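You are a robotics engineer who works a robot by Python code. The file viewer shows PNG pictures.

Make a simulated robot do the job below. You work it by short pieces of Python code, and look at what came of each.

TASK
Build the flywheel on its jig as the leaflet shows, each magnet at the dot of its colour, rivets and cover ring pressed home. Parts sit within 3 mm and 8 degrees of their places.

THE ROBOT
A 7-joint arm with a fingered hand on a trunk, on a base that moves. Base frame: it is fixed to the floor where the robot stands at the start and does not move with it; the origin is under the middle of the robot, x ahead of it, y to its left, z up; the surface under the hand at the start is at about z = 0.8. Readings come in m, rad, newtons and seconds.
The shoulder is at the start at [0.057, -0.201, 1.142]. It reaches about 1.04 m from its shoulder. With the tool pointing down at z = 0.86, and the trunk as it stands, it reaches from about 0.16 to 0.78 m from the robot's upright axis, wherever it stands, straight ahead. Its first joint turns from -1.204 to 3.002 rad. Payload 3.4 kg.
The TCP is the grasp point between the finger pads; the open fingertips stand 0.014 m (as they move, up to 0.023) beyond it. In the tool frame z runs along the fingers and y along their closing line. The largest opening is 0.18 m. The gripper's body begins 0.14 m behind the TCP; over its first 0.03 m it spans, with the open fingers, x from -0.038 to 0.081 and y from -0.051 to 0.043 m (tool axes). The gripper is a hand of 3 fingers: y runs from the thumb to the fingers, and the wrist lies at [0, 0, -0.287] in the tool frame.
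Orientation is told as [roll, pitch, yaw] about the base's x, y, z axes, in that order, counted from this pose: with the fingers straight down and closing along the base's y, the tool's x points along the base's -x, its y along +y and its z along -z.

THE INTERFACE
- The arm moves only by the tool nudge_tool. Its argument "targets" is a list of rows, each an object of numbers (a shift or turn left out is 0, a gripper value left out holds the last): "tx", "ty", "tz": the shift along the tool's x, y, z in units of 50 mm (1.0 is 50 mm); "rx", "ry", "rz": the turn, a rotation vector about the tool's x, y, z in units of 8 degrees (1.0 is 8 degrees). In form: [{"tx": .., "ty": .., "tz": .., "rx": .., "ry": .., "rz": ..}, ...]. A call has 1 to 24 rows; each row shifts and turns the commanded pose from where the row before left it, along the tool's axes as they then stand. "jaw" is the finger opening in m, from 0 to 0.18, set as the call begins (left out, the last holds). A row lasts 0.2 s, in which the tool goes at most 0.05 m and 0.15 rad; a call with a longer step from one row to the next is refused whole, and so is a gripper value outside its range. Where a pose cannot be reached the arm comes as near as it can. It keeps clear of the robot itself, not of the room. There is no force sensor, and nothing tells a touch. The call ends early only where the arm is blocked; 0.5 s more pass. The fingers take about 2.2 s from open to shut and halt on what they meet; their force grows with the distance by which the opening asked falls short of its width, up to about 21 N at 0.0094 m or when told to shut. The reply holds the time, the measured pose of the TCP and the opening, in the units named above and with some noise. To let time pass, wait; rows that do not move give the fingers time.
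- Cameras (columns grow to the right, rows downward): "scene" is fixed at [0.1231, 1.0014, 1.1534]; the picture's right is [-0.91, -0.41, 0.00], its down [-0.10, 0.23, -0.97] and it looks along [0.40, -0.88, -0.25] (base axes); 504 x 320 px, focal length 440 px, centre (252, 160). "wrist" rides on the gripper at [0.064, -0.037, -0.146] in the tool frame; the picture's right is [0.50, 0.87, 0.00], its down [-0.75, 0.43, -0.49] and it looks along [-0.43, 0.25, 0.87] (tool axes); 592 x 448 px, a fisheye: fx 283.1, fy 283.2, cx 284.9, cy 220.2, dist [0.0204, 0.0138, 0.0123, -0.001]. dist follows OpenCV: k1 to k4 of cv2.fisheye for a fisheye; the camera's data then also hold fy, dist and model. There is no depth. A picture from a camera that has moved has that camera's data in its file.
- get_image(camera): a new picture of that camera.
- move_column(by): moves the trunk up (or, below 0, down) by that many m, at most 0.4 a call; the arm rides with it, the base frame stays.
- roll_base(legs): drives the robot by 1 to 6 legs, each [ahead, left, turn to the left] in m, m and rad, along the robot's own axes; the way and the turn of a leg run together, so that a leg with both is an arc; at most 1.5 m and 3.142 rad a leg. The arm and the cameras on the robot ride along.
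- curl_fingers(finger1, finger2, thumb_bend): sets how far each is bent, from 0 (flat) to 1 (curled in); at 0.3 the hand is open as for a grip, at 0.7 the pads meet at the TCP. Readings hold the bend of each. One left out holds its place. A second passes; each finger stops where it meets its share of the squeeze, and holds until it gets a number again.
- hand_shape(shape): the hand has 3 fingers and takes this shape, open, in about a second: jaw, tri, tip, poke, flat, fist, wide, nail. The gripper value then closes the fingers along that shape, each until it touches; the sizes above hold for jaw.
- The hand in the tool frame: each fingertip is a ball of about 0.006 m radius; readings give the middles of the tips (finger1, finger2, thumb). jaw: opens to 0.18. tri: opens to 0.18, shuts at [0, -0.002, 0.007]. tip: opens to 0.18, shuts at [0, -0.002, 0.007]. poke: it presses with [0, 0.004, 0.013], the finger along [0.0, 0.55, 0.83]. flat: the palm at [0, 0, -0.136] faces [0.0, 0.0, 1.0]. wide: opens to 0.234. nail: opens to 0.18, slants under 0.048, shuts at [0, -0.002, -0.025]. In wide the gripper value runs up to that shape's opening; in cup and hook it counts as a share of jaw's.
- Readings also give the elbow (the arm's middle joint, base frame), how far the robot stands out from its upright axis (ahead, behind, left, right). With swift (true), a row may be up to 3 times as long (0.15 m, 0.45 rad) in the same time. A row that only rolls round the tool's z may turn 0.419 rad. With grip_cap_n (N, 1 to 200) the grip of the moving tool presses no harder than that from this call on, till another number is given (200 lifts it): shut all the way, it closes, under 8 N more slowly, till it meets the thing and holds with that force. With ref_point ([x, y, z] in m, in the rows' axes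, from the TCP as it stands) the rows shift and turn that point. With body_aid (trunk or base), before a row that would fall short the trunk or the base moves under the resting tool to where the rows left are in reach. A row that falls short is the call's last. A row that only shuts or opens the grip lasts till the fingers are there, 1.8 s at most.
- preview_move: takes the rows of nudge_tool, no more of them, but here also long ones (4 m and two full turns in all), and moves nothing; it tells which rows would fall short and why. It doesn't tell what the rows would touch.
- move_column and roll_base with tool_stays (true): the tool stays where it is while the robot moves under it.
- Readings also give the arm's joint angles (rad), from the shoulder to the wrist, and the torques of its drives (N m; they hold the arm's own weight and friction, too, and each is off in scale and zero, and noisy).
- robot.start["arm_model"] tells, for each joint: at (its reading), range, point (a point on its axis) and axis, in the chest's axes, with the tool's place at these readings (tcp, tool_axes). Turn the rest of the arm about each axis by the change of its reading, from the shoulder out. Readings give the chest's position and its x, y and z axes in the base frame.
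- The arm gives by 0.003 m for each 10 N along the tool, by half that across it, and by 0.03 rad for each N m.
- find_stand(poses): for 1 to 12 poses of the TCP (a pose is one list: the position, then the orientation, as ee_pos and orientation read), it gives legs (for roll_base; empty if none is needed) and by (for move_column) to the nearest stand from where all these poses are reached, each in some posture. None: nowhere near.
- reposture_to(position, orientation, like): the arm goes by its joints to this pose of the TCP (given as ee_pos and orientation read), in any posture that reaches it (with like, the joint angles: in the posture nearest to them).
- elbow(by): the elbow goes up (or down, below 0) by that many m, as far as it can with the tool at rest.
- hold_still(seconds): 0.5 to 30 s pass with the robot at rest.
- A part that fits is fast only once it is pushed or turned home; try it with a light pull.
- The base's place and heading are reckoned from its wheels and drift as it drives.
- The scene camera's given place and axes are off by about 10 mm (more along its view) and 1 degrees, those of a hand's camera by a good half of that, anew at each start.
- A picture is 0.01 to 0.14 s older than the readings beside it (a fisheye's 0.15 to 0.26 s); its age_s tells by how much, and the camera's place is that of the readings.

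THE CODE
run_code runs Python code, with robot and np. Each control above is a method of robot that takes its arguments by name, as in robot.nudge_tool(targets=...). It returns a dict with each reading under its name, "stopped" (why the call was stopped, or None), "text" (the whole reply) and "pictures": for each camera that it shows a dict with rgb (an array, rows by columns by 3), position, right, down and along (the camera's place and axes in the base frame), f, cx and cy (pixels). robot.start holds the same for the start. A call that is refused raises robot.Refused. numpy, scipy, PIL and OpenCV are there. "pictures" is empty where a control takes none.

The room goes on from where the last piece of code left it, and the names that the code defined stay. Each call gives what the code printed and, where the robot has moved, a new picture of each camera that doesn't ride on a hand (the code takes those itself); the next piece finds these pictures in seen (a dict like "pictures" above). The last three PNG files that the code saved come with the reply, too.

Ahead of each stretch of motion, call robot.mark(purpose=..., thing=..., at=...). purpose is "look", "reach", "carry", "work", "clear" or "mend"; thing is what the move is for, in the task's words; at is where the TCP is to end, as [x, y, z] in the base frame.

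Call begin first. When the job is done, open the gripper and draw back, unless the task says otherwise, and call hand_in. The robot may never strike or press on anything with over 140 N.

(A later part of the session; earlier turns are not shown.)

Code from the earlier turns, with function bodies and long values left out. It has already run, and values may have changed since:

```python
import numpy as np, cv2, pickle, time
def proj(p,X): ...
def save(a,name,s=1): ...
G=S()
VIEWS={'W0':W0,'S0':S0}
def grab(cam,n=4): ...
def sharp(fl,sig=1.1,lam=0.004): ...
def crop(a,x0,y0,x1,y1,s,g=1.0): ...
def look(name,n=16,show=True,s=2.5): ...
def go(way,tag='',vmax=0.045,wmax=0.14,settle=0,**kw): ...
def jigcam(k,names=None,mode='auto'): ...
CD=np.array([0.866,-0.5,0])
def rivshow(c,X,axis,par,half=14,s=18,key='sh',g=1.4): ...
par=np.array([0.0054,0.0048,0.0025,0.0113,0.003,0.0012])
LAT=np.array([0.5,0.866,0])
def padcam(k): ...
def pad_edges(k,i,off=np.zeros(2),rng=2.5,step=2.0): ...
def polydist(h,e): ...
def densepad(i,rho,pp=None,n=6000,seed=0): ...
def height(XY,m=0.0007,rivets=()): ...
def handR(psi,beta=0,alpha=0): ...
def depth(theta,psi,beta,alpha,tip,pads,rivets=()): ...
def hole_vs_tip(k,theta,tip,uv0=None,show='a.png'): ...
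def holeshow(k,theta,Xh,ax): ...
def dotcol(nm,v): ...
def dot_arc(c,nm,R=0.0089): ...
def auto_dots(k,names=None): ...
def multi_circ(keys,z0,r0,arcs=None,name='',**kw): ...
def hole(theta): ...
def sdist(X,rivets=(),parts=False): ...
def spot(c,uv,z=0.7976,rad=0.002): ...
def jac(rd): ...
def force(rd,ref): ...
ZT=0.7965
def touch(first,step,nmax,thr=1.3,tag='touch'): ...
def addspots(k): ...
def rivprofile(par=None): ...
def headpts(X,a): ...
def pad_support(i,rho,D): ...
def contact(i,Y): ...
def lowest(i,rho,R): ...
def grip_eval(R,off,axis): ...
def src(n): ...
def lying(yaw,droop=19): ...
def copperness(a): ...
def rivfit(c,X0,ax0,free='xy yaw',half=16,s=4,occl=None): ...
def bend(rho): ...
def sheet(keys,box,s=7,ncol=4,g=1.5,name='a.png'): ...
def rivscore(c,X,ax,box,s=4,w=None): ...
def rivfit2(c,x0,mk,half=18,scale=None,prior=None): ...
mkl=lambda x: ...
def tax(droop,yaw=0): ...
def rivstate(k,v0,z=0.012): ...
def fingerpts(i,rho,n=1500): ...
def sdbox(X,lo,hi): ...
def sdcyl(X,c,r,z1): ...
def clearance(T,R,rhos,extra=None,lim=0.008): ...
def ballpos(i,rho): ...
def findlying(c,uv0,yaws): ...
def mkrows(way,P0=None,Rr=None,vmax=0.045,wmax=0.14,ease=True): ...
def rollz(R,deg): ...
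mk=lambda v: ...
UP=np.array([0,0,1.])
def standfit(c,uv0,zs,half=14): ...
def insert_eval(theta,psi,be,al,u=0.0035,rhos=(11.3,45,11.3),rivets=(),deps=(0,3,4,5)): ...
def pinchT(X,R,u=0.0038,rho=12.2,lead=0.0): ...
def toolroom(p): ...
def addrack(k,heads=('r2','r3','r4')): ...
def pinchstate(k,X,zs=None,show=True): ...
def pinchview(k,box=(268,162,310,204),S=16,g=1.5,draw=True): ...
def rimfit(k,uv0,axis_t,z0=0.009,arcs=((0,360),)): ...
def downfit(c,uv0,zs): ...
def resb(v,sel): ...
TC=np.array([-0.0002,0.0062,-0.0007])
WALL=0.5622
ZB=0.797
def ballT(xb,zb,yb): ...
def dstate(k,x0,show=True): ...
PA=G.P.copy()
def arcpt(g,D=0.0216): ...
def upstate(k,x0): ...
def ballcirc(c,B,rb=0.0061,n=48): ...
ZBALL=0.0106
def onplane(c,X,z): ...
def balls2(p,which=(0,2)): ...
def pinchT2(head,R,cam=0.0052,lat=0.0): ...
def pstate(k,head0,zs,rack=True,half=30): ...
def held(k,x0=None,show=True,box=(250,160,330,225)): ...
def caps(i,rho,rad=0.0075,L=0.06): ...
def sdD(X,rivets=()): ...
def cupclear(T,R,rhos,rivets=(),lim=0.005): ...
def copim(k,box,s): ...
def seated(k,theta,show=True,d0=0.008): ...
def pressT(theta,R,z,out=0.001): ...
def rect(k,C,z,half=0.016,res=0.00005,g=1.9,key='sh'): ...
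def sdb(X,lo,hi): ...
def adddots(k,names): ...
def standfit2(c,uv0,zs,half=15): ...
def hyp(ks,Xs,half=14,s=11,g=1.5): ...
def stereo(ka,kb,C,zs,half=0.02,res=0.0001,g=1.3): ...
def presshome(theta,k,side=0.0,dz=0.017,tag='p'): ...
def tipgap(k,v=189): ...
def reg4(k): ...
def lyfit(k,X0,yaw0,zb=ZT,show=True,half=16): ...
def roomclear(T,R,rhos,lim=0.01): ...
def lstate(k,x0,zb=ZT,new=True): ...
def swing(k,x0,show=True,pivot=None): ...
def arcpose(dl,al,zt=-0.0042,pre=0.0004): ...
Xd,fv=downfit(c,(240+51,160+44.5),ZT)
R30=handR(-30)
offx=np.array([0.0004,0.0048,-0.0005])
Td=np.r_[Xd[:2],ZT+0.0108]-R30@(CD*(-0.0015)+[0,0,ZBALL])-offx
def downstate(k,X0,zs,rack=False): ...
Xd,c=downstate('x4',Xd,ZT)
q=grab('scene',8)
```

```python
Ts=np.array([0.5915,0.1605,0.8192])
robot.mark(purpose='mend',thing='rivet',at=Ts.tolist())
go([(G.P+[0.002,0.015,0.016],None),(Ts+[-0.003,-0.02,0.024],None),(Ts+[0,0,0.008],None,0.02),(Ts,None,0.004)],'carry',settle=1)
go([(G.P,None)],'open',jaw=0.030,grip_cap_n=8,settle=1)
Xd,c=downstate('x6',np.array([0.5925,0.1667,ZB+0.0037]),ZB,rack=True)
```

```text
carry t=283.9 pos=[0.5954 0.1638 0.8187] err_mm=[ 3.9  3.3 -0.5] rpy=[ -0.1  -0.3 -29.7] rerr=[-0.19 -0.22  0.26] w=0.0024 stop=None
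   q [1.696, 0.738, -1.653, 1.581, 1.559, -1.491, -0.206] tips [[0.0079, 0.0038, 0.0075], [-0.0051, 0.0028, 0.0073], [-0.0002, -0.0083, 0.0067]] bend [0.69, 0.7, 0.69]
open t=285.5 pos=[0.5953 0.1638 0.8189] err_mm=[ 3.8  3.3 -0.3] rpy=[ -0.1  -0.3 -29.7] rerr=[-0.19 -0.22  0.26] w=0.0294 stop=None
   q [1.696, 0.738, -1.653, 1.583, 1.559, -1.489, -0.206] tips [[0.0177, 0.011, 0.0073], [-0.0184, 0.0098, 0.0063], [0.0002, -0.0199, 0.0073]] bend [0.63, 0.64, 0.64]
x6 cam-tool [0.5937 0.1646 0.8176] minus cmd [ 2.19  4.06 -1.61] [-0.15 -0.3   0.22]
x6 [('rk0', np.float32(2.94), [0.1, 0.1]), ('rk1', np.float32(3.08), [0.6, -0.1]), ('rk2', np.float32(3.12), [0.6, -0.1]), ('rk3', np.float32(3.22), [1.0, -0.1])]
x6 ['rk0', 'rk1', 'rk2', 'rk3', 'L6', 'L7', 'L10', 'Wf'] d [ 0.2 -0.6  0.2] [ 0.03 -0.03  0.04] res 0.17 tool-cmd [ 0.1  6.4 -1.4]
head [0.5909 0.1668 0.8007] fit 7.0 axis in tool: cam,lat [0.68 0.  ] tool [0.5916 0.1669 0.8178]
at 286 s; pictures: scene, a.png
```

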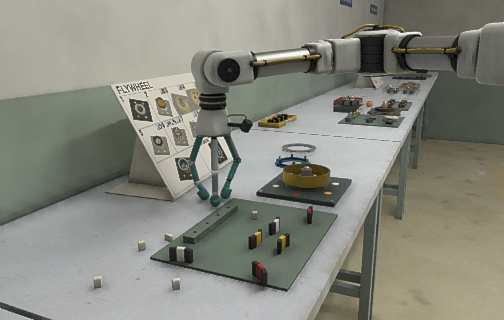

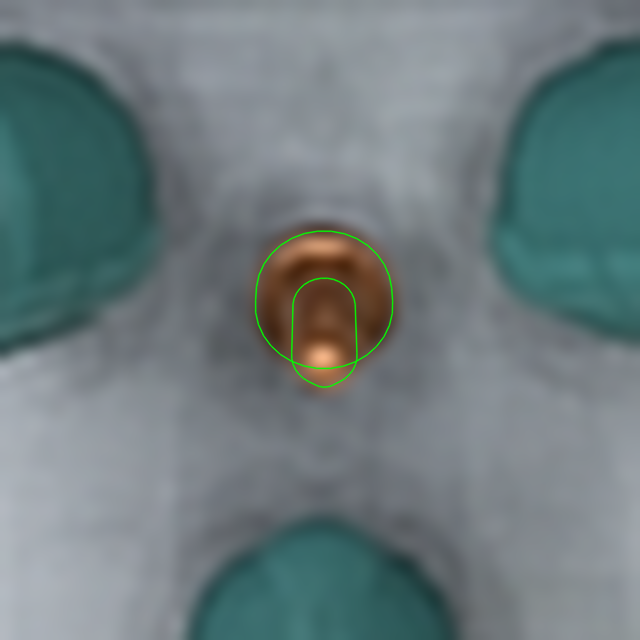

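```python
X10,fv=downfit(G.cams['d10'],(289.5,194.5),ZB); print(X10,fv); sh=(Xd-X10)*[1,1,0]; print(sh)
def balltop(xb,zb,yb,al=0):
    R=handR(-30,0,al); return np.array([xb,yb,ZB+zb])-R@(CD*(-0.0219)+[0,0,0.0105])-TC,R
xr,yr=Xd[0],Xd[1]
way=[balltop(xr+0.012,0.0178,yr)+(0.008,),balltop(X10[0]+sh[0]-0.0055,0.0204,yr)+(0.003,),balltop(X10[0]+sh[0]-0.0185,0.0172,yr)+(0.003,)]
print([np.round(w[0],4) for w in way])
robot.mark(purpose='mend',thing='rivet',at=way[-1][0].tolist())
go(way,'tip over',settle=2)
p=look('x7',show=False); sheet(['d12','x7'],(255,165,325,245),8,2,1.5,'a.png')
```

```text
[0.59429212 0.16631403 0.8007    ] 5.806985653911854
[-0.0033659   0.00051902  0.        ]
[array([0.5812, 0.1606, 0.826 ]), array([0.5637, 0.1606, 0.8286]), array([0.5507, 0.1606, 0.8254])]
tip over t=288.7 pos=[0.5532 0.1633 0.8247] err_mm=[ 2.5  2.7 -0.7] rpy=[  0.   -0.5 -29.7] rerr=[-0.23 -0.4   0.32] w=0.0294 stop=None
   q [1.698, 0.829, -1.641, 1.763, 1.548, -1.504, -0.117] tips [[0.0177, 0.011, 0.0073], [-0.0184, 0.0098, 0.0063], [0.0002, -0.0199, 0.0073]] bend [0.63, 0.64, 0.64]
x7 cam-tool [0.5516 0.1632 0.8243] minus cmd [ 0.89  2.56 -1.15] [-0.24 -0.27  0.19]
at 289 s; pictures: scene, a.png
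```

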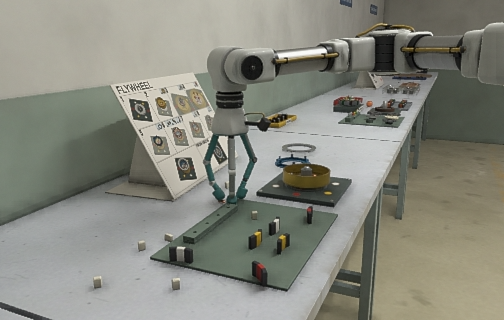

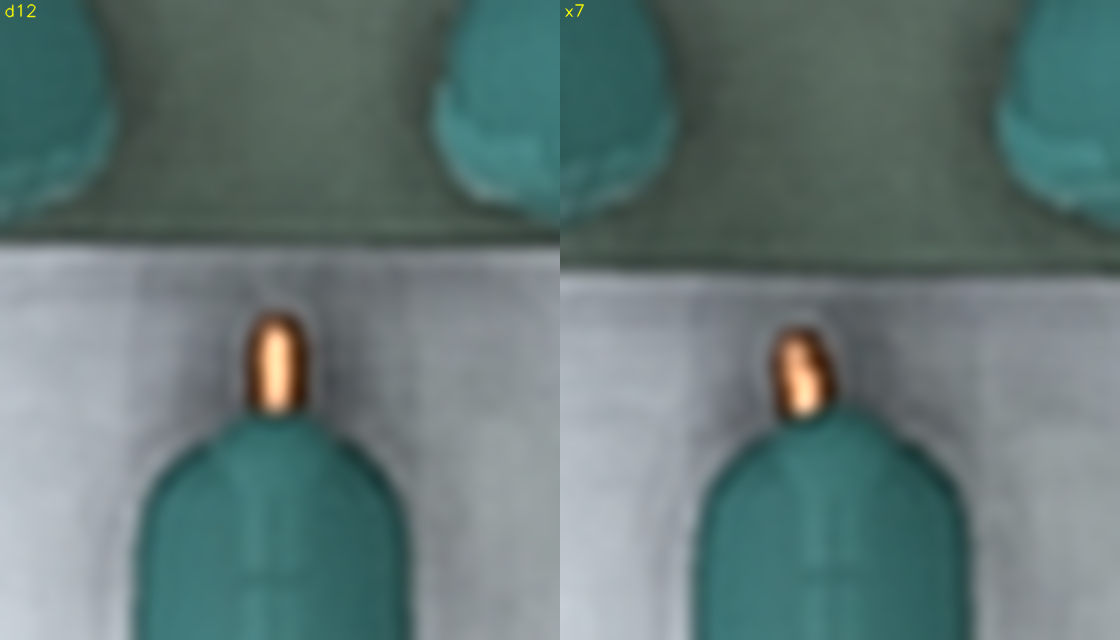

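```python
go([balltop(0.577,0.0195,0.1662,1),balltop(0.5905,0.0175,0.1655,3.5)+(0.008,),balltop(0.5925,0.0118,0.1652,3.5)+(0.004,)],'behind',settle=3)
dv,Bb=dstate('x8',[0.5655,0.1635,190,19])
sheet(['d13','x8'],(255,165,325,245),8,2,1.5,'b.png')
```

```text
behind t=290.3 pos=[0.5742 0.1627 0.8205] err_mm=[ 2.7  3.7 -0.8] rpy=[ -1.8   2.9 -29.7] rerr=[-0.15 -0.1   0.31] w=0.0294 stop=None
   q [1.698, 0.745, -1.649, 1.59, 1.607, -1.538, -0.206] tips [[0.0177, 0.011, 0.0073], [-0.0184, 0.0098, 0.0063], [0.0002, -0.0199, 0.0073]] bend [0.63, 0.64, 0.64]
x8 cam-tool [0.573  0.1621 0.82  ] minus cmd [ 1.47  3.09 -1.34] [-0.21 -0.11  0.26]
x8 [('rk0', np.float32(2.93), [0.0, -0.3]), ('rk1', np.float32(3.03), [0.2, -0.5]), ('rk2', np.float32(3.15), [-0.1, -0.5]), ('rk3', np.float32(3.24), [0.0, -0.5])]
x8 ['rk0', 'rk1', 'rk2', 'rk3', 'L6', 'L7', 'L10', 'Yf', 'Wf'] d [ 0.3  0.2 -0.3] [ 0.04 -0.06 -0.  ] res 0.15 tool-cmd [-0.5  6.2 -1.6]
tip [0.5675 0.1639] yaw 187.2 rise 19.0 head [0.58   0.1654 0.8028] fit 10.9 ball [0.5912 0.1645 0.808 ] ball-tip [23.6  0.6 11. ]
at 290 s; pictures: scene, a.png, b.png
```

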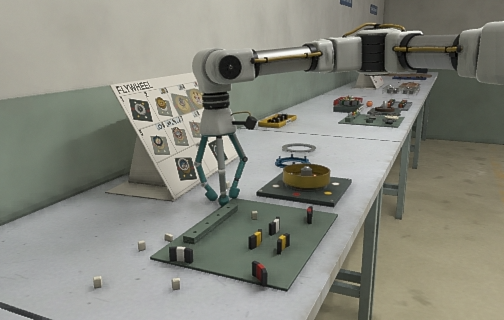

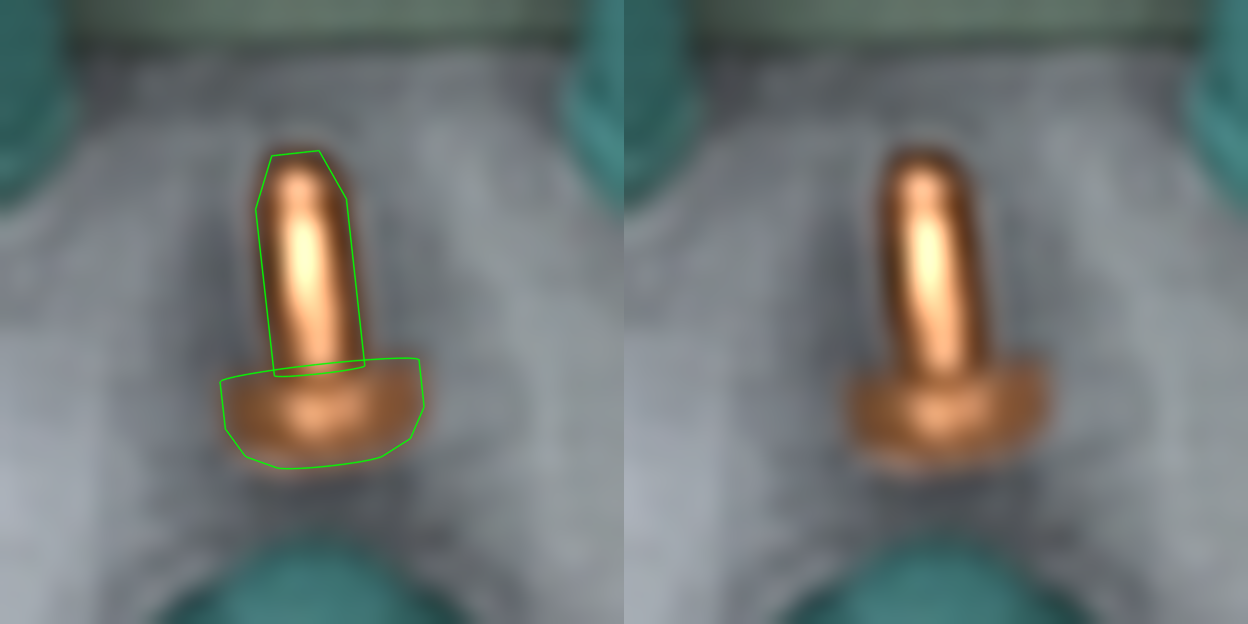

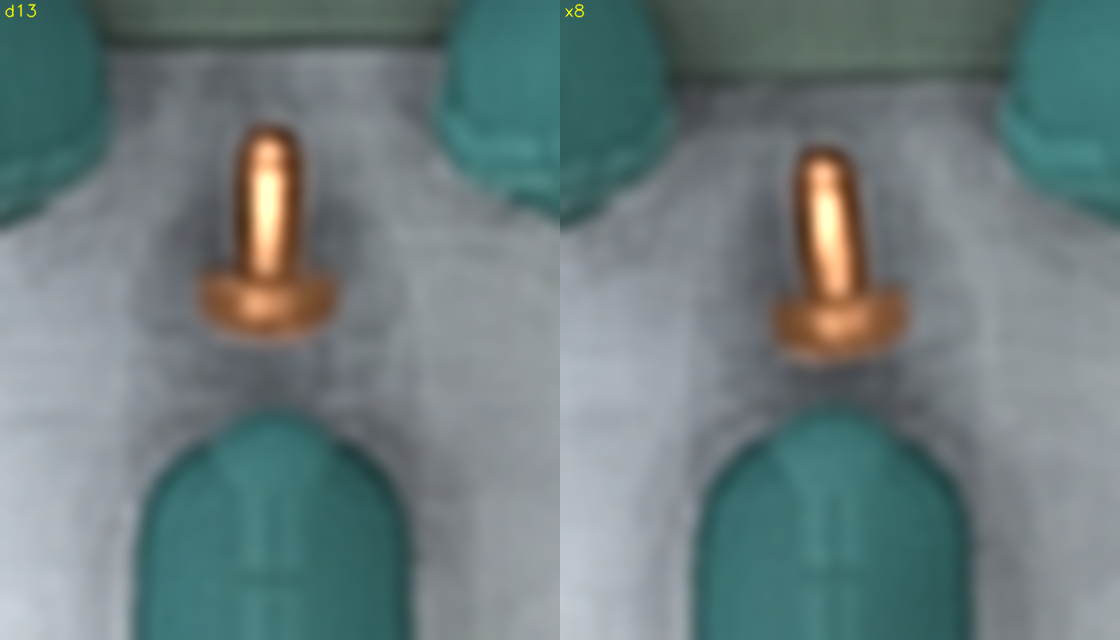

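```python
def bp(x,z,y,v=0.002): return balltop(x+0.0002,z-ZB+0.0005,y,3.5)+(v,)
go([bp(0.5875,0.8084,0.1660,0.003),bp(0.5806,0.8084,0.1650)],'push',settle=3)
dv,Bb=dstate('x9',[0.5625,0.1635,187,19])
sheet(['d15','x9'],(255,165,325,245),8,2,1.5,'b.png')
```

```text
push t=292.2 pos=[0.5628 0.1622 0.8208] err_mm=[ 3.   3.4 -0.6] rpy=[ -1.8   2.8 -29.7] rerr=[-0.21 -0.2   0.31] w=0.0299 stop=None
   q [1.696, 0.771, -1.648, 1.644, 1.602, -1.538, -0.18] tips [[0.0177, 0.011, 0.0073], [-0.019, 0.0104, 0.0073], [0.0002, -0.0199, 0.0073]] bend [0.63, 0.63, 0.64]
x9 cam-tool [0.5628 0.1616 0.82  ] minus cmd [ 3.01  2.79 -1.4 ] [-0.25 -0.31  0.17]
x9 [('rk0', np.float32(2.91), [-1.2, 1.6]), ('rk1', np.float32(3.02), [-1.0, 1.6]), ('rk2', np.float32(3.12), [-1.2, 1.6]), ('rk3', np.float32(3.18), [-1.2, 1.8])]
x9 ['rk0', 'rk1', 'rk2', 'rk3', 'L6', 'L7', 'L10', 'Yf', 'Wf'] d [-1.   0.7 -0.1] [0.04 0.05 0.09] res 0.19 tool-cmd [-0.3  6.4 -1.5]
tip [0.5614 0.1639] yaw 185.3 rise 19.0 head [0.5739 0.1651 0.8028] fit 9.7 ball [0.5805 0.1647 0.8082] ball-tip [19.2  0.8 11.2]
at 292 s; pictures: scene, a.png, b.png
```

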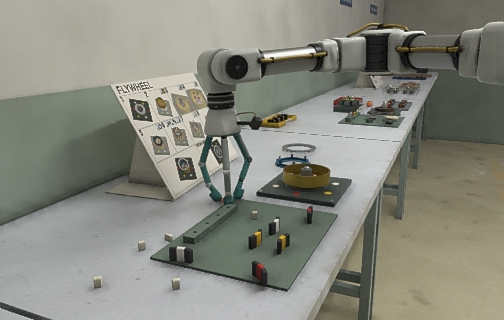

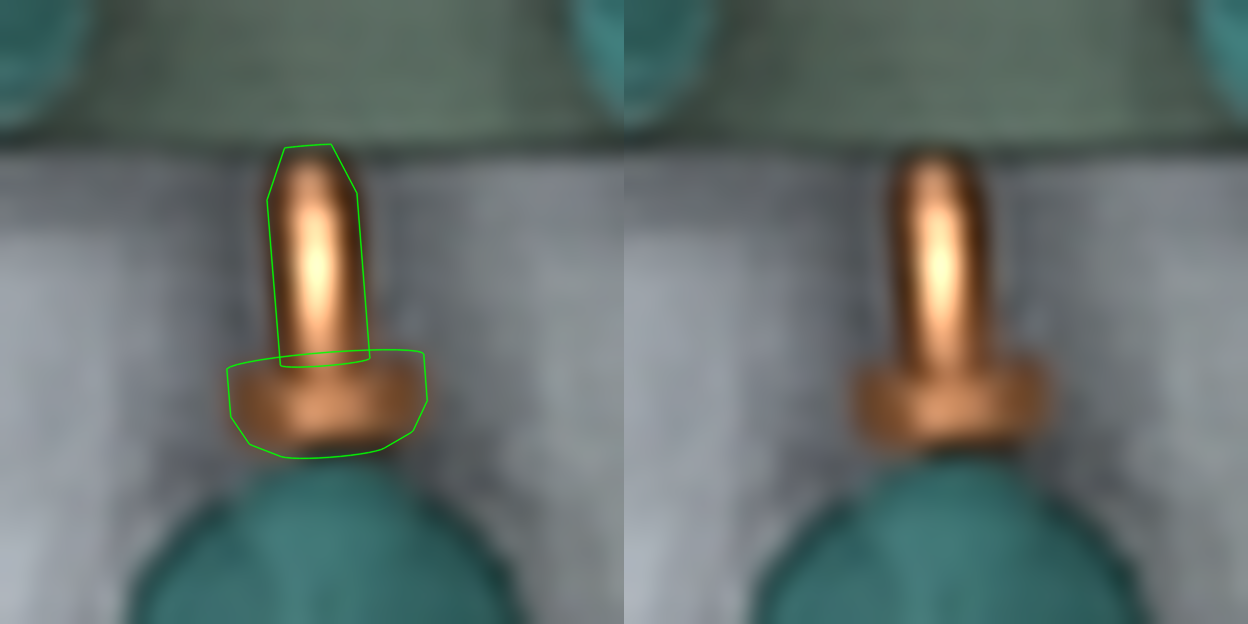

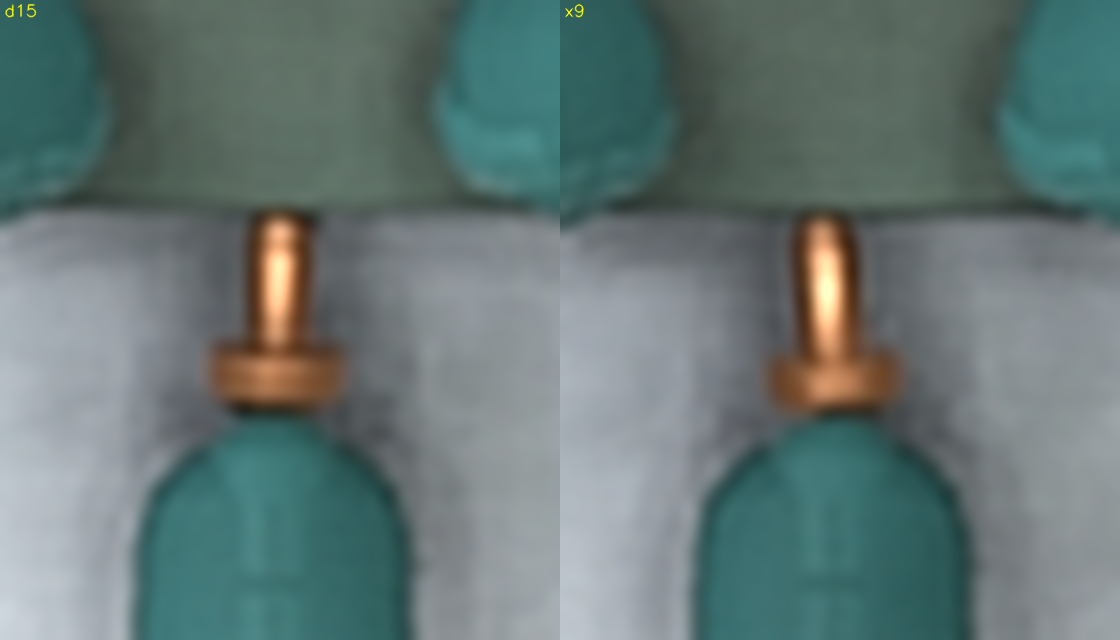

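```python
def garc(g,y,D=0.0216):
    q=arcpt(g,D)-PA; return bp(0.5801+q[0],0.8067+q[2],y,0.002)
go([garc(34,0.1645),garc(40,0.1642),garc(46,0.1640),garc(52,0.1640)],'arc',settle=3)
dv,Bb=dstate('x10',[0.5618,0.1639,182,42])
sheet(['d16','x10'],(255,165,325,245),8,2,1.5,'b.png')
```

```text
arc t=293.9 pos=[0.5574 0.1609 0.8255] err_mm=[ 2.7  3.1 -0.3] rpy=[ -1.8   2.8 -29.7] rerr=[-0.21 -0.2   0.31] w=0.0299 stop=None
   q [1.703, 0.785, -1.642, 1.669, 1.606, -1.545, -0.169] tips [[0.0177, 0.011, 0.0073], [-0.019, 0.0104, 0.0073], [0.0002, -0.0199, 0.0073]] bend [0.63, 0.63, 0.64]
x10 cam-tool [0.5571 0.1613 0.8248] minus cmd [ 2.38  3.47 -0.97] [-0.31 -0.24  0.22]
x10 [('rk0', np.float32(2.88), [-0.7, 0.7]), ('rk1', np.float32(2.96), [-0.3, 0.7]), ('rk2', np.float32(3.1), [-0.3, 0.8]), ('rk3', np.float32(3.19), [0.0, 0.9])]
x10 ['rk0', 'rk1', 'rk2', 'rk3', 'L6', 'L7', 'Yf', 'Wf'] d [-0.6 -0.1  0. ] [ 0.12 -0.03  0.02] res 0.17 tool-cmd [-0.5  6.2 -1. ]
tip [0.562 0.164] yaw 181.8 rise 48.9 head [0.5707 0.1643 0.8079] fit 3.6 ball [0.5752 0.1636 0.8131] ball-tip [13.3 -0.4 16.1]
at 294 s; pictures: scene, a.png, b.png
```

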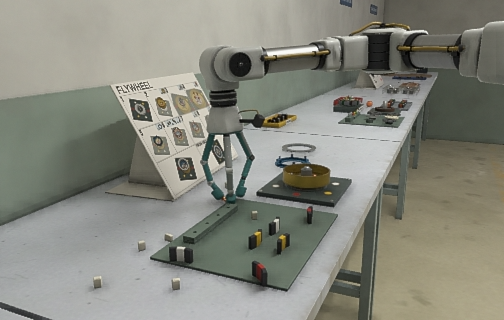

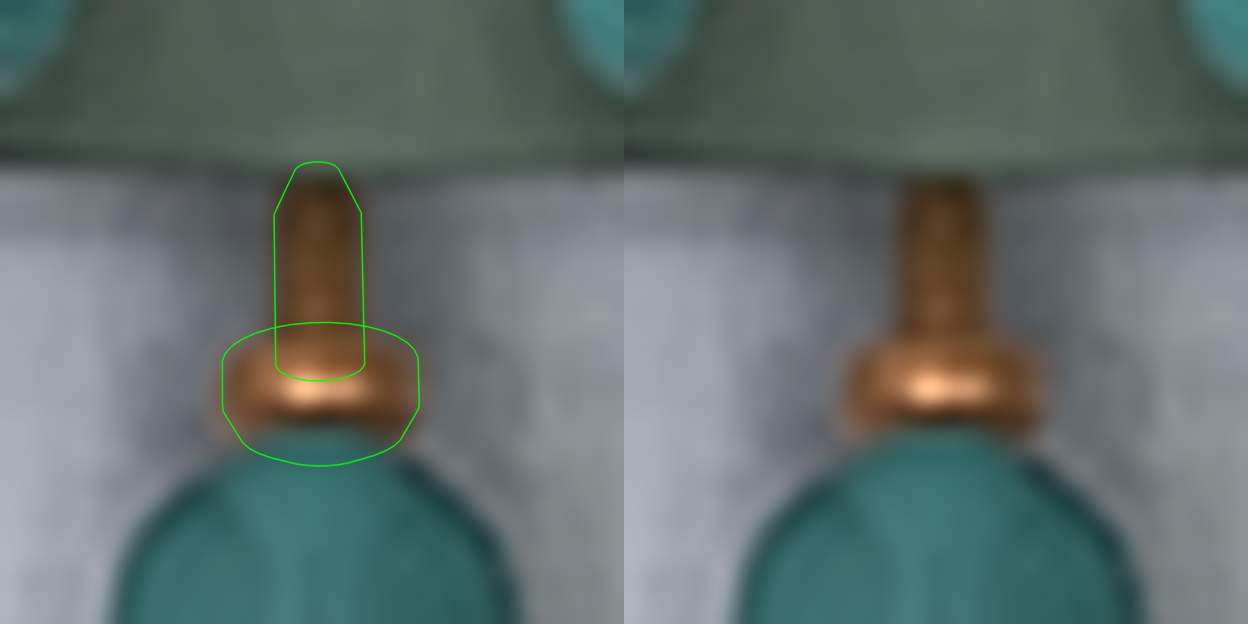

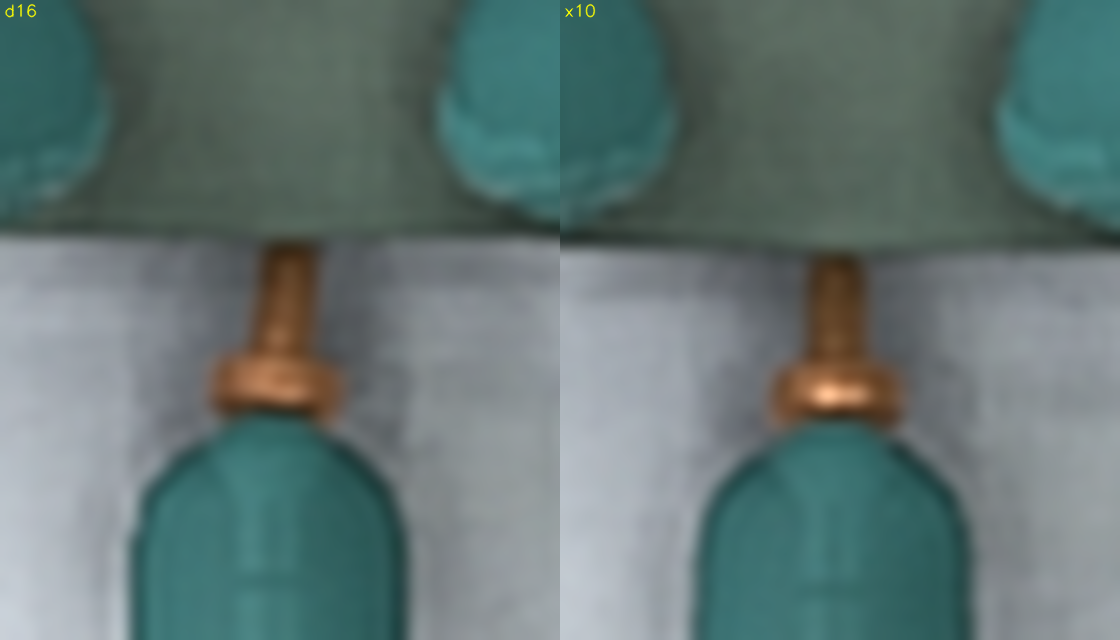

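```python
go([bp(0.5742,0.8140,0.1640),bp(0.5727,0.8150,0.1640),bp(0.5711,0.8158,0.1640)],'arc',settle=3)
dv,Bb=dstate('x11',[0.5625,0.1640,181,62])
sheet(['d17','x11'],(255,165,325,245),8,2,1.5,'b.png')
```

```text
arc t=295.3 pos=[0.5531 0.1613 0.8307] err_mm=[2.8 3.5 1.9] rpy=[ -1.8   2.6 -29.7] rerr=[-0.25 -0.38  0.31] w=0.0297 stop=None
   q [1.707, 0.796, -1.639, 1.688, 1.607, -1.55, -0.161] tips [[0.0177, 0.011, 0.0073], [-0.019, 0.0104, 0.0073], [0.0002, -0.0199, 0.0073]] bend [0.63, 0.63, 0.64]
x11 cam-tool [0.5525 0.1607 0.8288] minus cmd [ 2.19  2.93 -0.07] [-0.26 -0.34  0.23]
x11 [('rk0', np.float32(2.85), [-0.7, -0.4]), ('rk1', np.float32(2.96), [-0.5, -0.6]), ('rk2', np.float32(3.12), [-0.7, -0.5]), ('rk3', np.float32(3.23), [-0.8, -0.7])]
x11 ['rk0', 'rk1', 'rk2', 'rk3', 'L6', 'L7', 'Yf', 'Wf'] d [ 0.4  0.7 -0.1] [ 0.07 -0.05  0.05] res 0.2 tool-cmd [ 0.3  6.5 -0.2]
tip [0.5627 0.1641] yaw 181.8 rise 66.2 head [0.5681 0.1643 0.8097] fit 2.7 ball [0.5717 0.1638 0.817 ] ball-tip [ 8.9 -0.3 20. ]
at 295 s; pictures: scene, a.png, b.png
```

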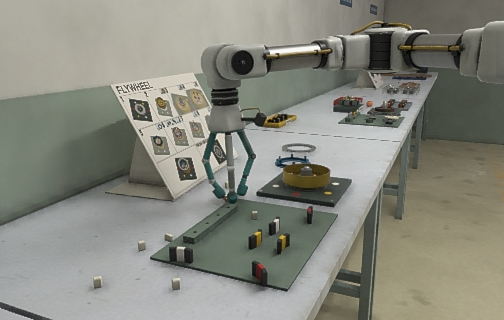

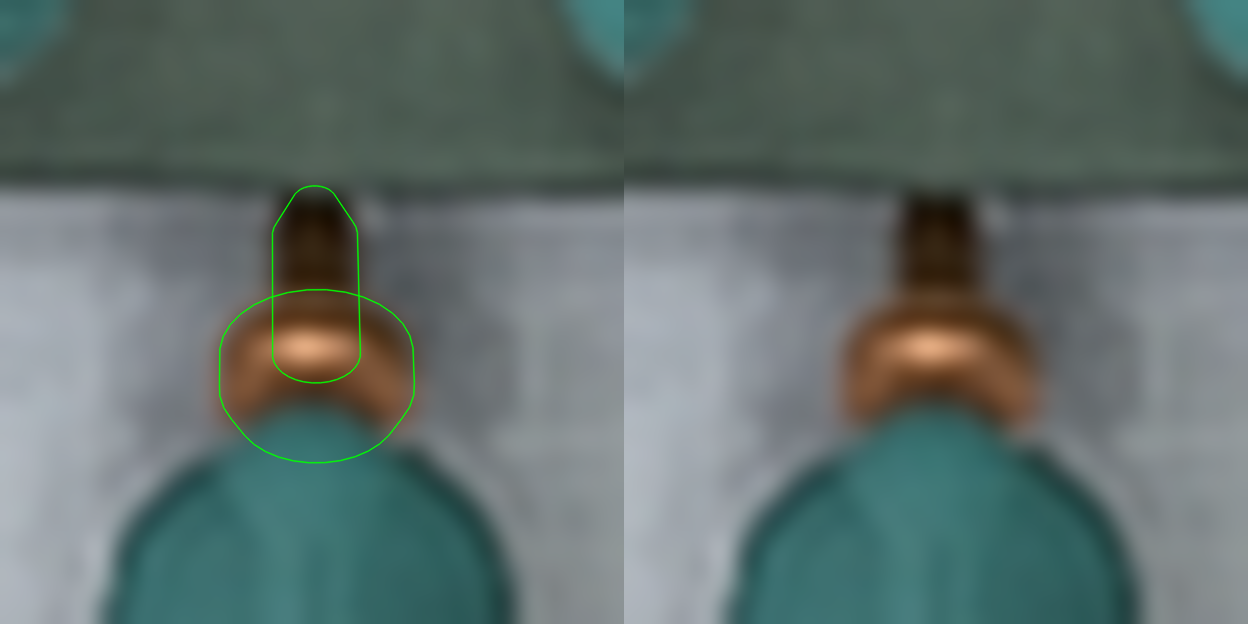

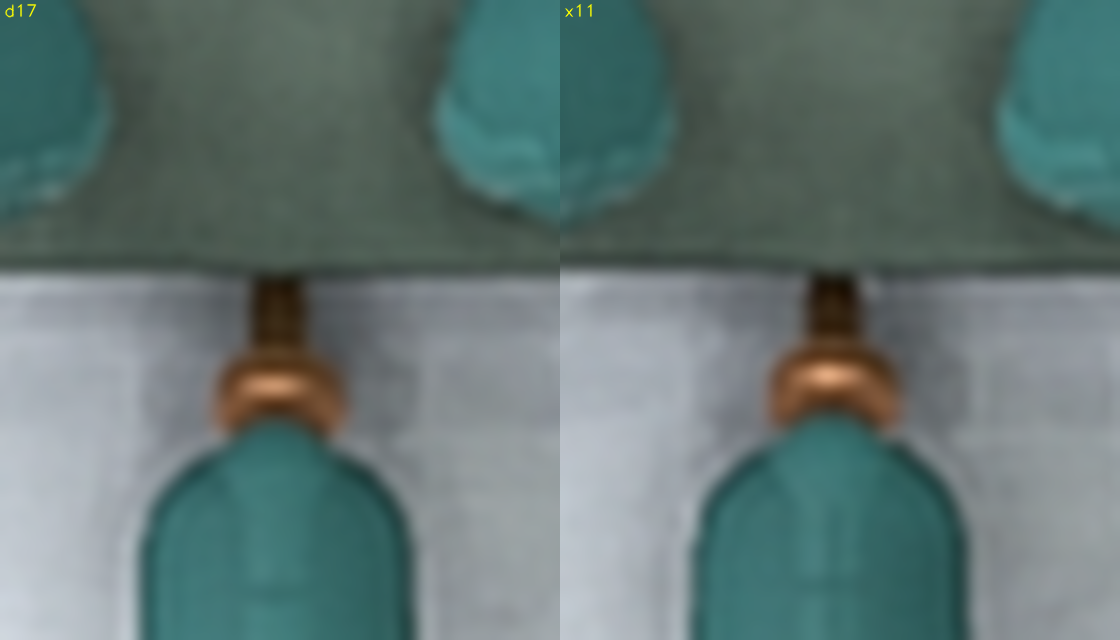

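```python
go([bp(0.5694,0.8169,0.1640),bp(0.5678,0.8178,0.1640)],'arc',settle=3)
dv,Bb=dstate('x12',[0.5630,0.1641,181,80])
sheet(['d18','d19','d22','x11','x12'],(262,180,318,235),8,3,1.5,'b.png')
```

```text
arc t=297.2 pos=[0.5508 0.16   0.8326] err_mm=[3.8 2.2 1.8] rpy=[ -1.7   2.7 -29.8] rerr=[-0.14 -0.31  0.25] w=0.0287 stop=None
   q [1.71, 0.803, -1.637, 1.7, 1.611, -1.555, -0.155] tips [[0.0177, 0.011, 0.0073], [-0.0166, 0.0104, 0.0067], [0.0002, -0.0199, 0.0073]] bend [0.63, 0.64, 0.64]
x12 cam-tool [0.5493 0.1606 0.8305] minus cmd [ 2.3   2.77 -0.35] [-0.21 -0.35  0.32]
x12 [('rk0', np.float32(2.88), [-0.9, -0.2]), ('rk1', np.float32(2.99), [-0.7, -0.2]), ('rk2', np.float32(3.1), [-0.9, -0.1]), ('rk3', np.float32(3.18), [-0.8, 0.0])]
x12 ['rk0', 'rk1', 'rk2', 'rk3', 'L6', 'L7', 'Yf', 'Wf', 'Rl'] d [-0.2  0.5  0.3] [ 0.03 -0.01 -0.06] res 0.18 tool-cmd [-0.2  6.1 -0.1]
tip [0.5632 0.1644] yaw 178.7 rise 70.7 head [0.5676 0.1643 0.81  ] fit 2.5 ball [0.5658 0.1647 0.8192] ball-tip [ 2.6  0.3 22.2]
at 298 s; pictures: scene, a.png, b.png
```

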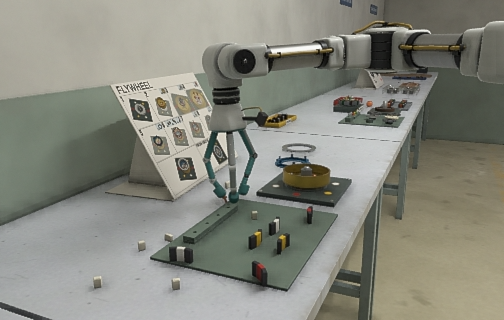

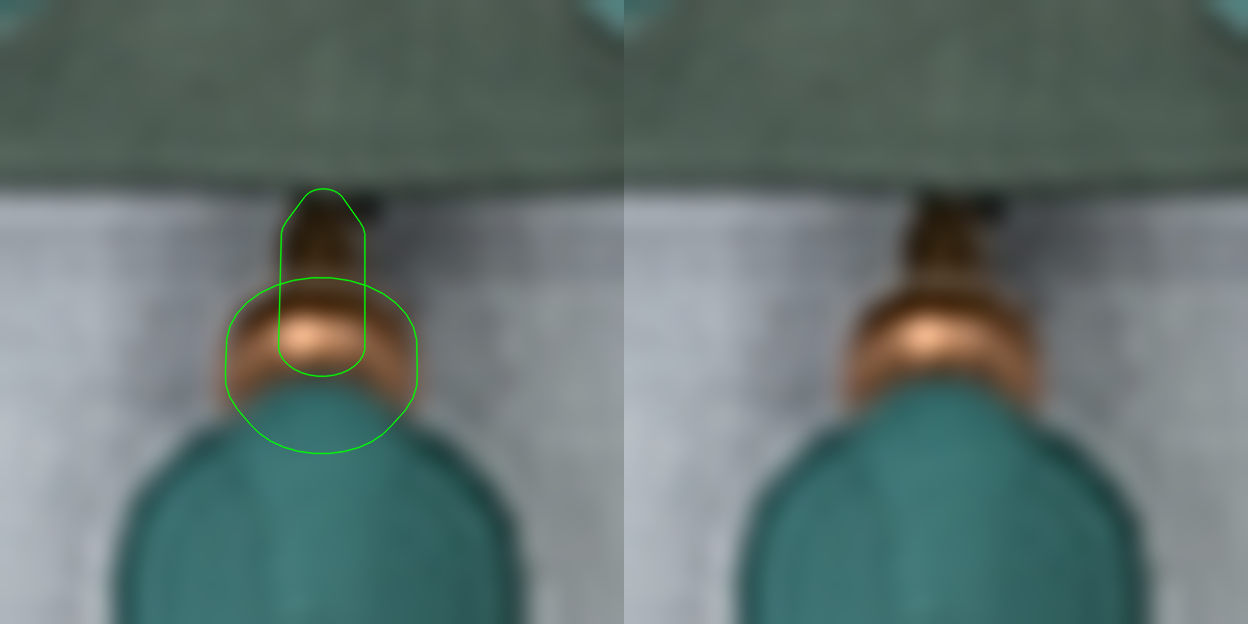

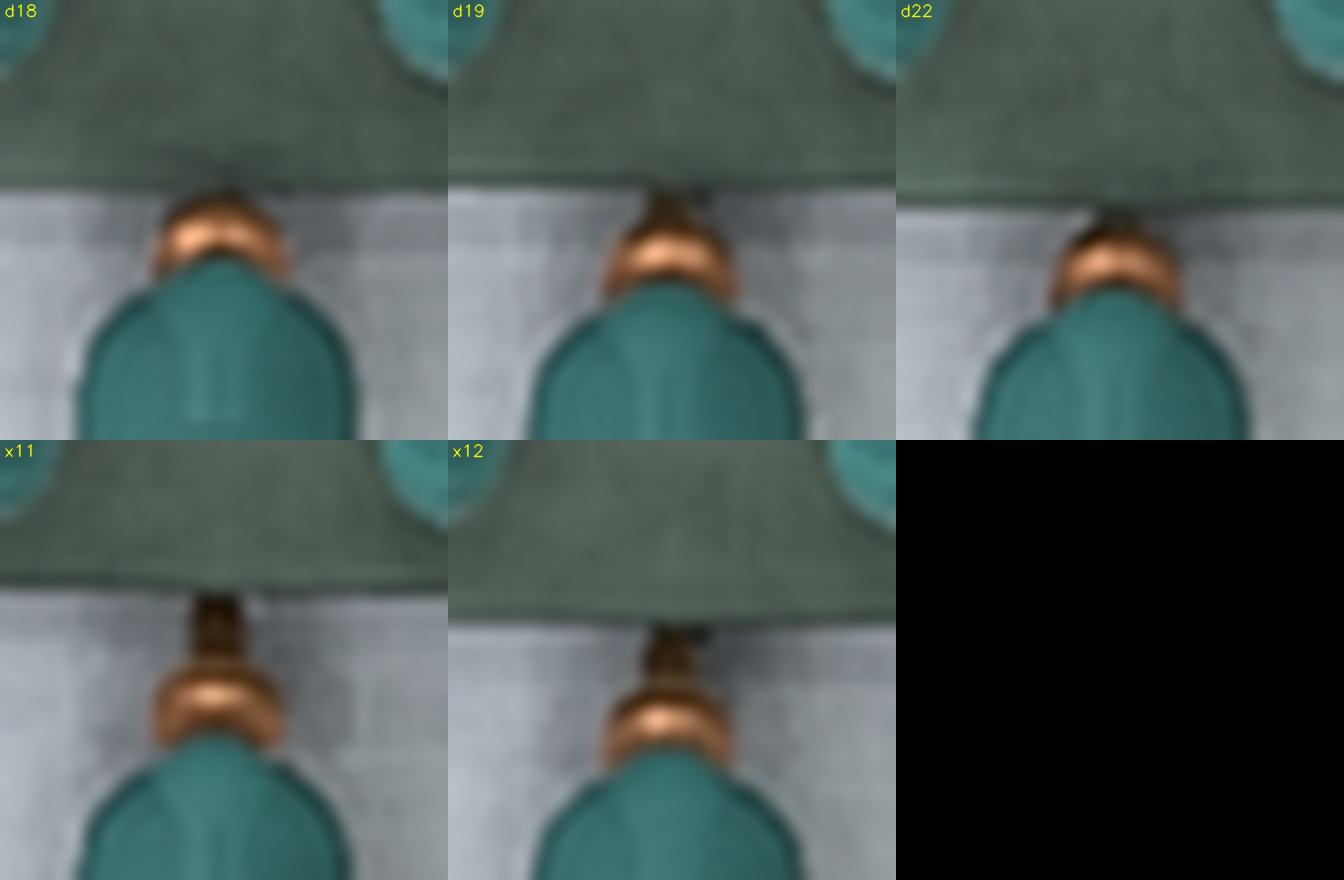

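```python
go([bp(0.5666,0.8179,0.1640),bp(0.5654,0.8180,0.1640)],'arc',settle=3)
Xu,axu=upstate('x13',[0.5652,0.1643,0.1642]); print(G.cams['x13']['tool'][0])
sheet(['d19','d21','d22','x11','x12','x13'],(262,180,318,235),8,3,1.5,'b.png')
```

```text
arc t=299.4 pos=[0.5465 0.1609 0.8319] err_mm=[1.9 3.1 0.9] rpy=[ -1.6   2.6 -29.8] rerr=[-0.07 -0.42  0.25] w=0.0293 stop=None
   q [1.709, 0.81, -1.635, 1.712, 1.609, -1.553, -0.15] tips [[0.0177, 0.011, 0.0073], [-0.0181, 0.0103, 0.007], [0.0002, -0.0199, 0.0073]] bend [0.63, 0.64, 0.64]
x13 cam-tool [0.5474 0.1601 0.8313] minus cmd [2.78 2.3  0.32] [-0.21 -0.41  0.19]
x13 [('rk0', np.float32(2.88), [-0.9, 1.5]), ('rk1', np.float32(2.99), [-0.8, 1.5]), ('rk2', np.float32(3.08), [-1.0, 1.6]), ('rk3', np.float32(3.08), [-0.9, 1.2])]
x13 ['rk0', 'rk1', 'rk2', 'rk3', 'L6', 'L7', 'Yf', 'Wf', 'Rl'] d [-0.9  0.8 -0.5] [0.02 0.   0.07] res 0.37 tool-cmd [-0.4  6.  -0.1]
wall 0.5614 head [0.5628 0.1639 0.8103] tip y 0.1642 lean away from the mat, sideways [-3.4 -1.4] fit 1.3
[0.54414868 0.1638199  0.83086911]
at 299 s; pictures: scene, a.png, b.png
```

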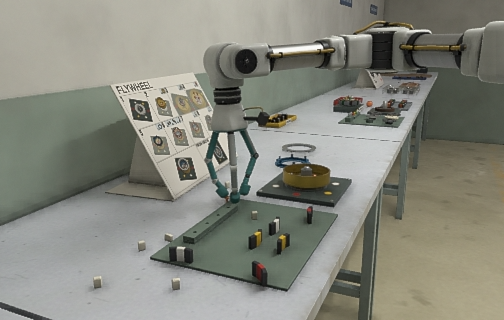

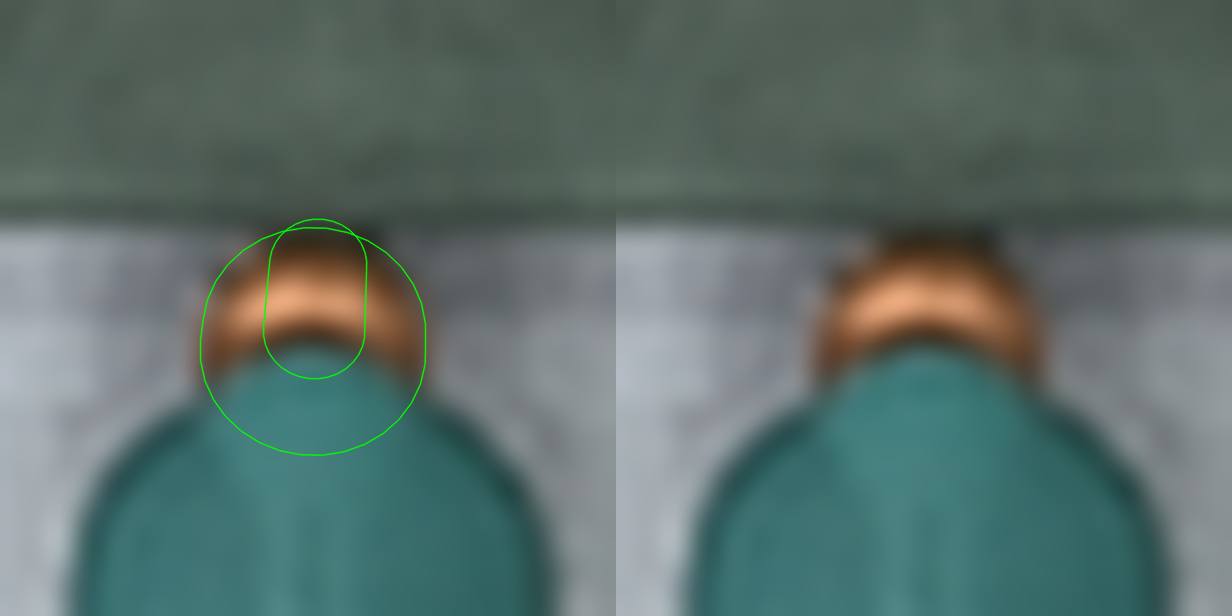

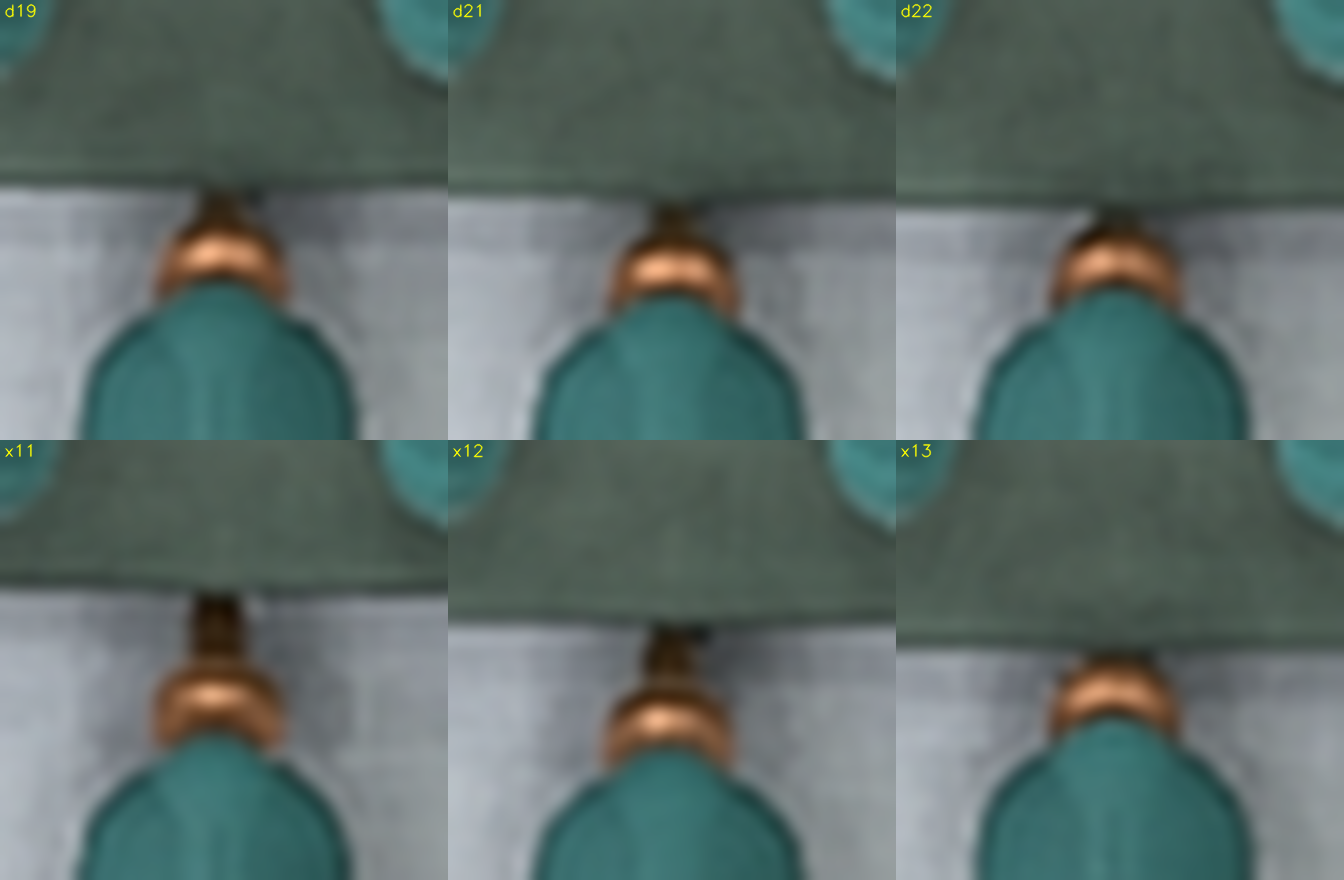

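```python
go([(G.P+[-0.0004,0.0001,0.0010],None)],'ease',settle=2)
Xu,axu=upstate('x14',[0.5630,0.1640,0.1642]); print(G.cams['x14']['tool'][0])
sheet(['d22','x13','x14'],(262,180,318,235),8,3,1.5,'b.png')
```

```text
ease t=300.2 pos=[0.5461 0.1602 0.8321] err_mm=[1.9 2.3 0.1] rpy=[ -1.7   2.7 -29.8] rerr=[-0.14 -0.31  0.25] w=0.029 stop=None
   q [1.71, 0.81, -1.635, 1.714, 1.611, -1.557, -0.15] tips [[0.0177, 0.011, 0.0073], [-0.0184, 0.0108, 0.0081], [0.0002, -0.0199, 0.0073]] bend [0.63, 0.63, 0.64]
x14 cam-tool [0.5466 0.1609 0.8334] minus cmd [2.44 2.96 1.37] [-0.21 -0.29  0.33]
x14 [('rk0', np.float32(2.87), [0.9, 1.6]), ('rk1', np.float32(2.99), [1.1, 1.8]), ('rk2', np.float32(3.12), [1.0, 2.0])]
x14 ['rk0', 'rk1', 'rk2', 'L6', 'L7', 'Yf', 'Wf', 'Rl'] d [-1.  -0.1 -1.6] [ 0.01 -0.02 -0.07] res 0.16 tool-cmd [-0.9  5.8 -0.2]
wall 0.5614 head [0.5637 0.1636 0.8103] tip y 0.1641 lean away from the mat, sideways [ 0.4 -2.4] fit 1.8
[0.54328748 0.16365679 0.83180826]
at 300 s; pictures: scene, a.png, b.png
```

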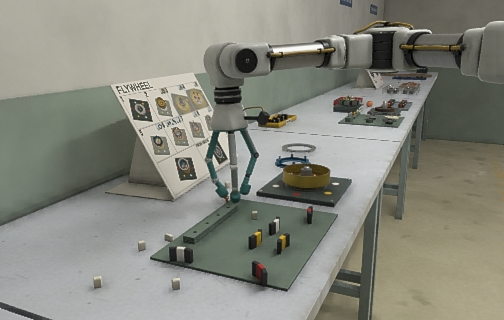

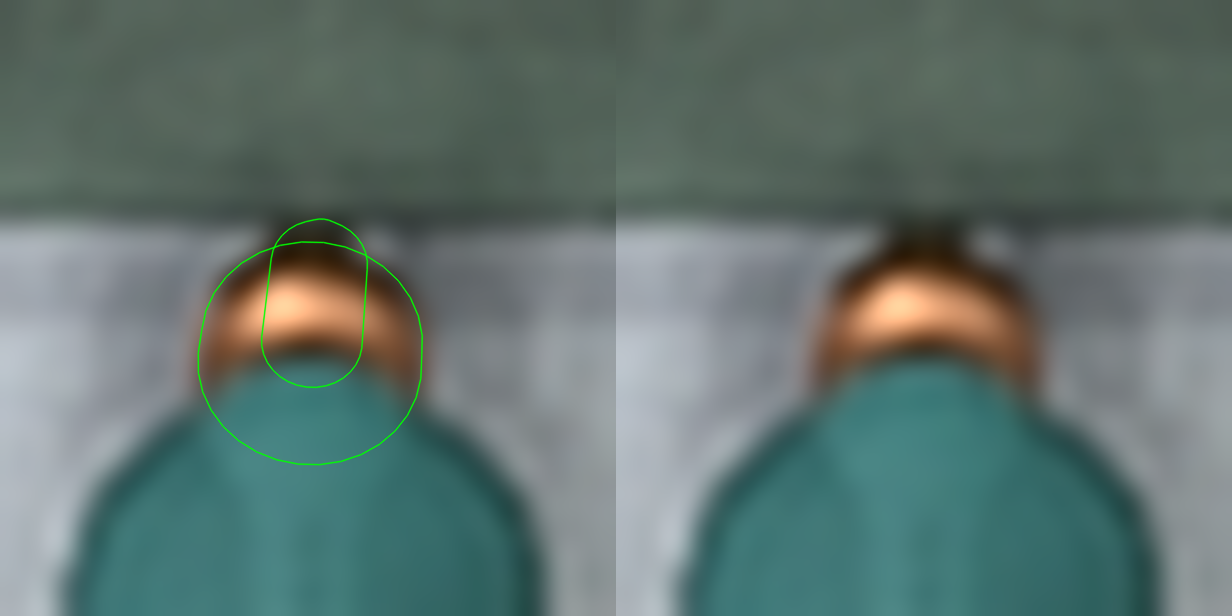

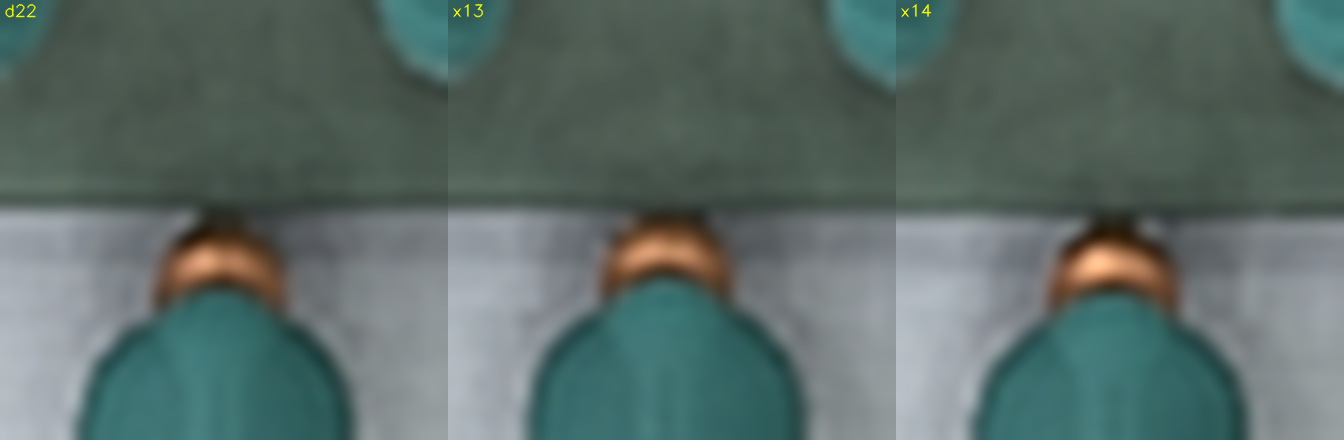

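```python
go([(G.P+[-0.0004,0.0002,0.0012],None),(G.P+[-0.0002,0.0002,0.004],None)],'lift off',settle=2)
Xu,axu=upstate('x15',[0.5637,0.1640,0.1641]); print(G.cams['x15']['tool'][0])
sheet(['d23','x14','x15'],(262,180,318,235),8,3,1.5,'b.png')
```

```text
lift off t=301.6 pos=[0.5458 0.1604 0.8359] err_mm=[ 1.8  2.3 -0.1] rpy=[ -1.8   2.8 -29.8] rerr=[-0.18 -0.15  0.26] w=0.0291 stop=None
   q [1.714, 0.81, -1.632, 1.714, 1.614, -1.562, -0.147] tips [[0.0177, 0.011, 0.0073], [-0.0175, 0.0102, 0.0066], [0.0002, -0.0199, 0.0073]] bend [0.63, 0.63, 0.64]
x15 cam-tool [0.5465 0.1612 0.8359] minus cmd [ 2.5   3.15 -0.14] [-0.12 -0.19  0.19]
x15 [('rk0', np.float32(2.92), [0.7, 1.9]), ('rk1', np.float32(3.0), [0.7, 1.8]), ('rk2', np.float32(3.14), [0.3, 1.9]), ('rk3', np.float32(2.97), [0.3, 1.3])]
x15 ['rk0', 'rk1', 'rk2', 'rk3', 'L6', 'L7', 'Yf', 'Wf', 'Rl'] d [-0.7  0.7 -1.8] [-0.07 -0.02  0.04] res 0.52 tool-cmd [-0.5  6.7 -1.9]
wall 0.5614 head [0.5633 0.1635 0.8103] tip y 0.1641 lean away from the mat, sideways [-1.6 -2.6] fit 2.6
[0.54348155 0.16480248 0.8341083 ]
at 302 s; pictures: scene, a.png, b.png
```

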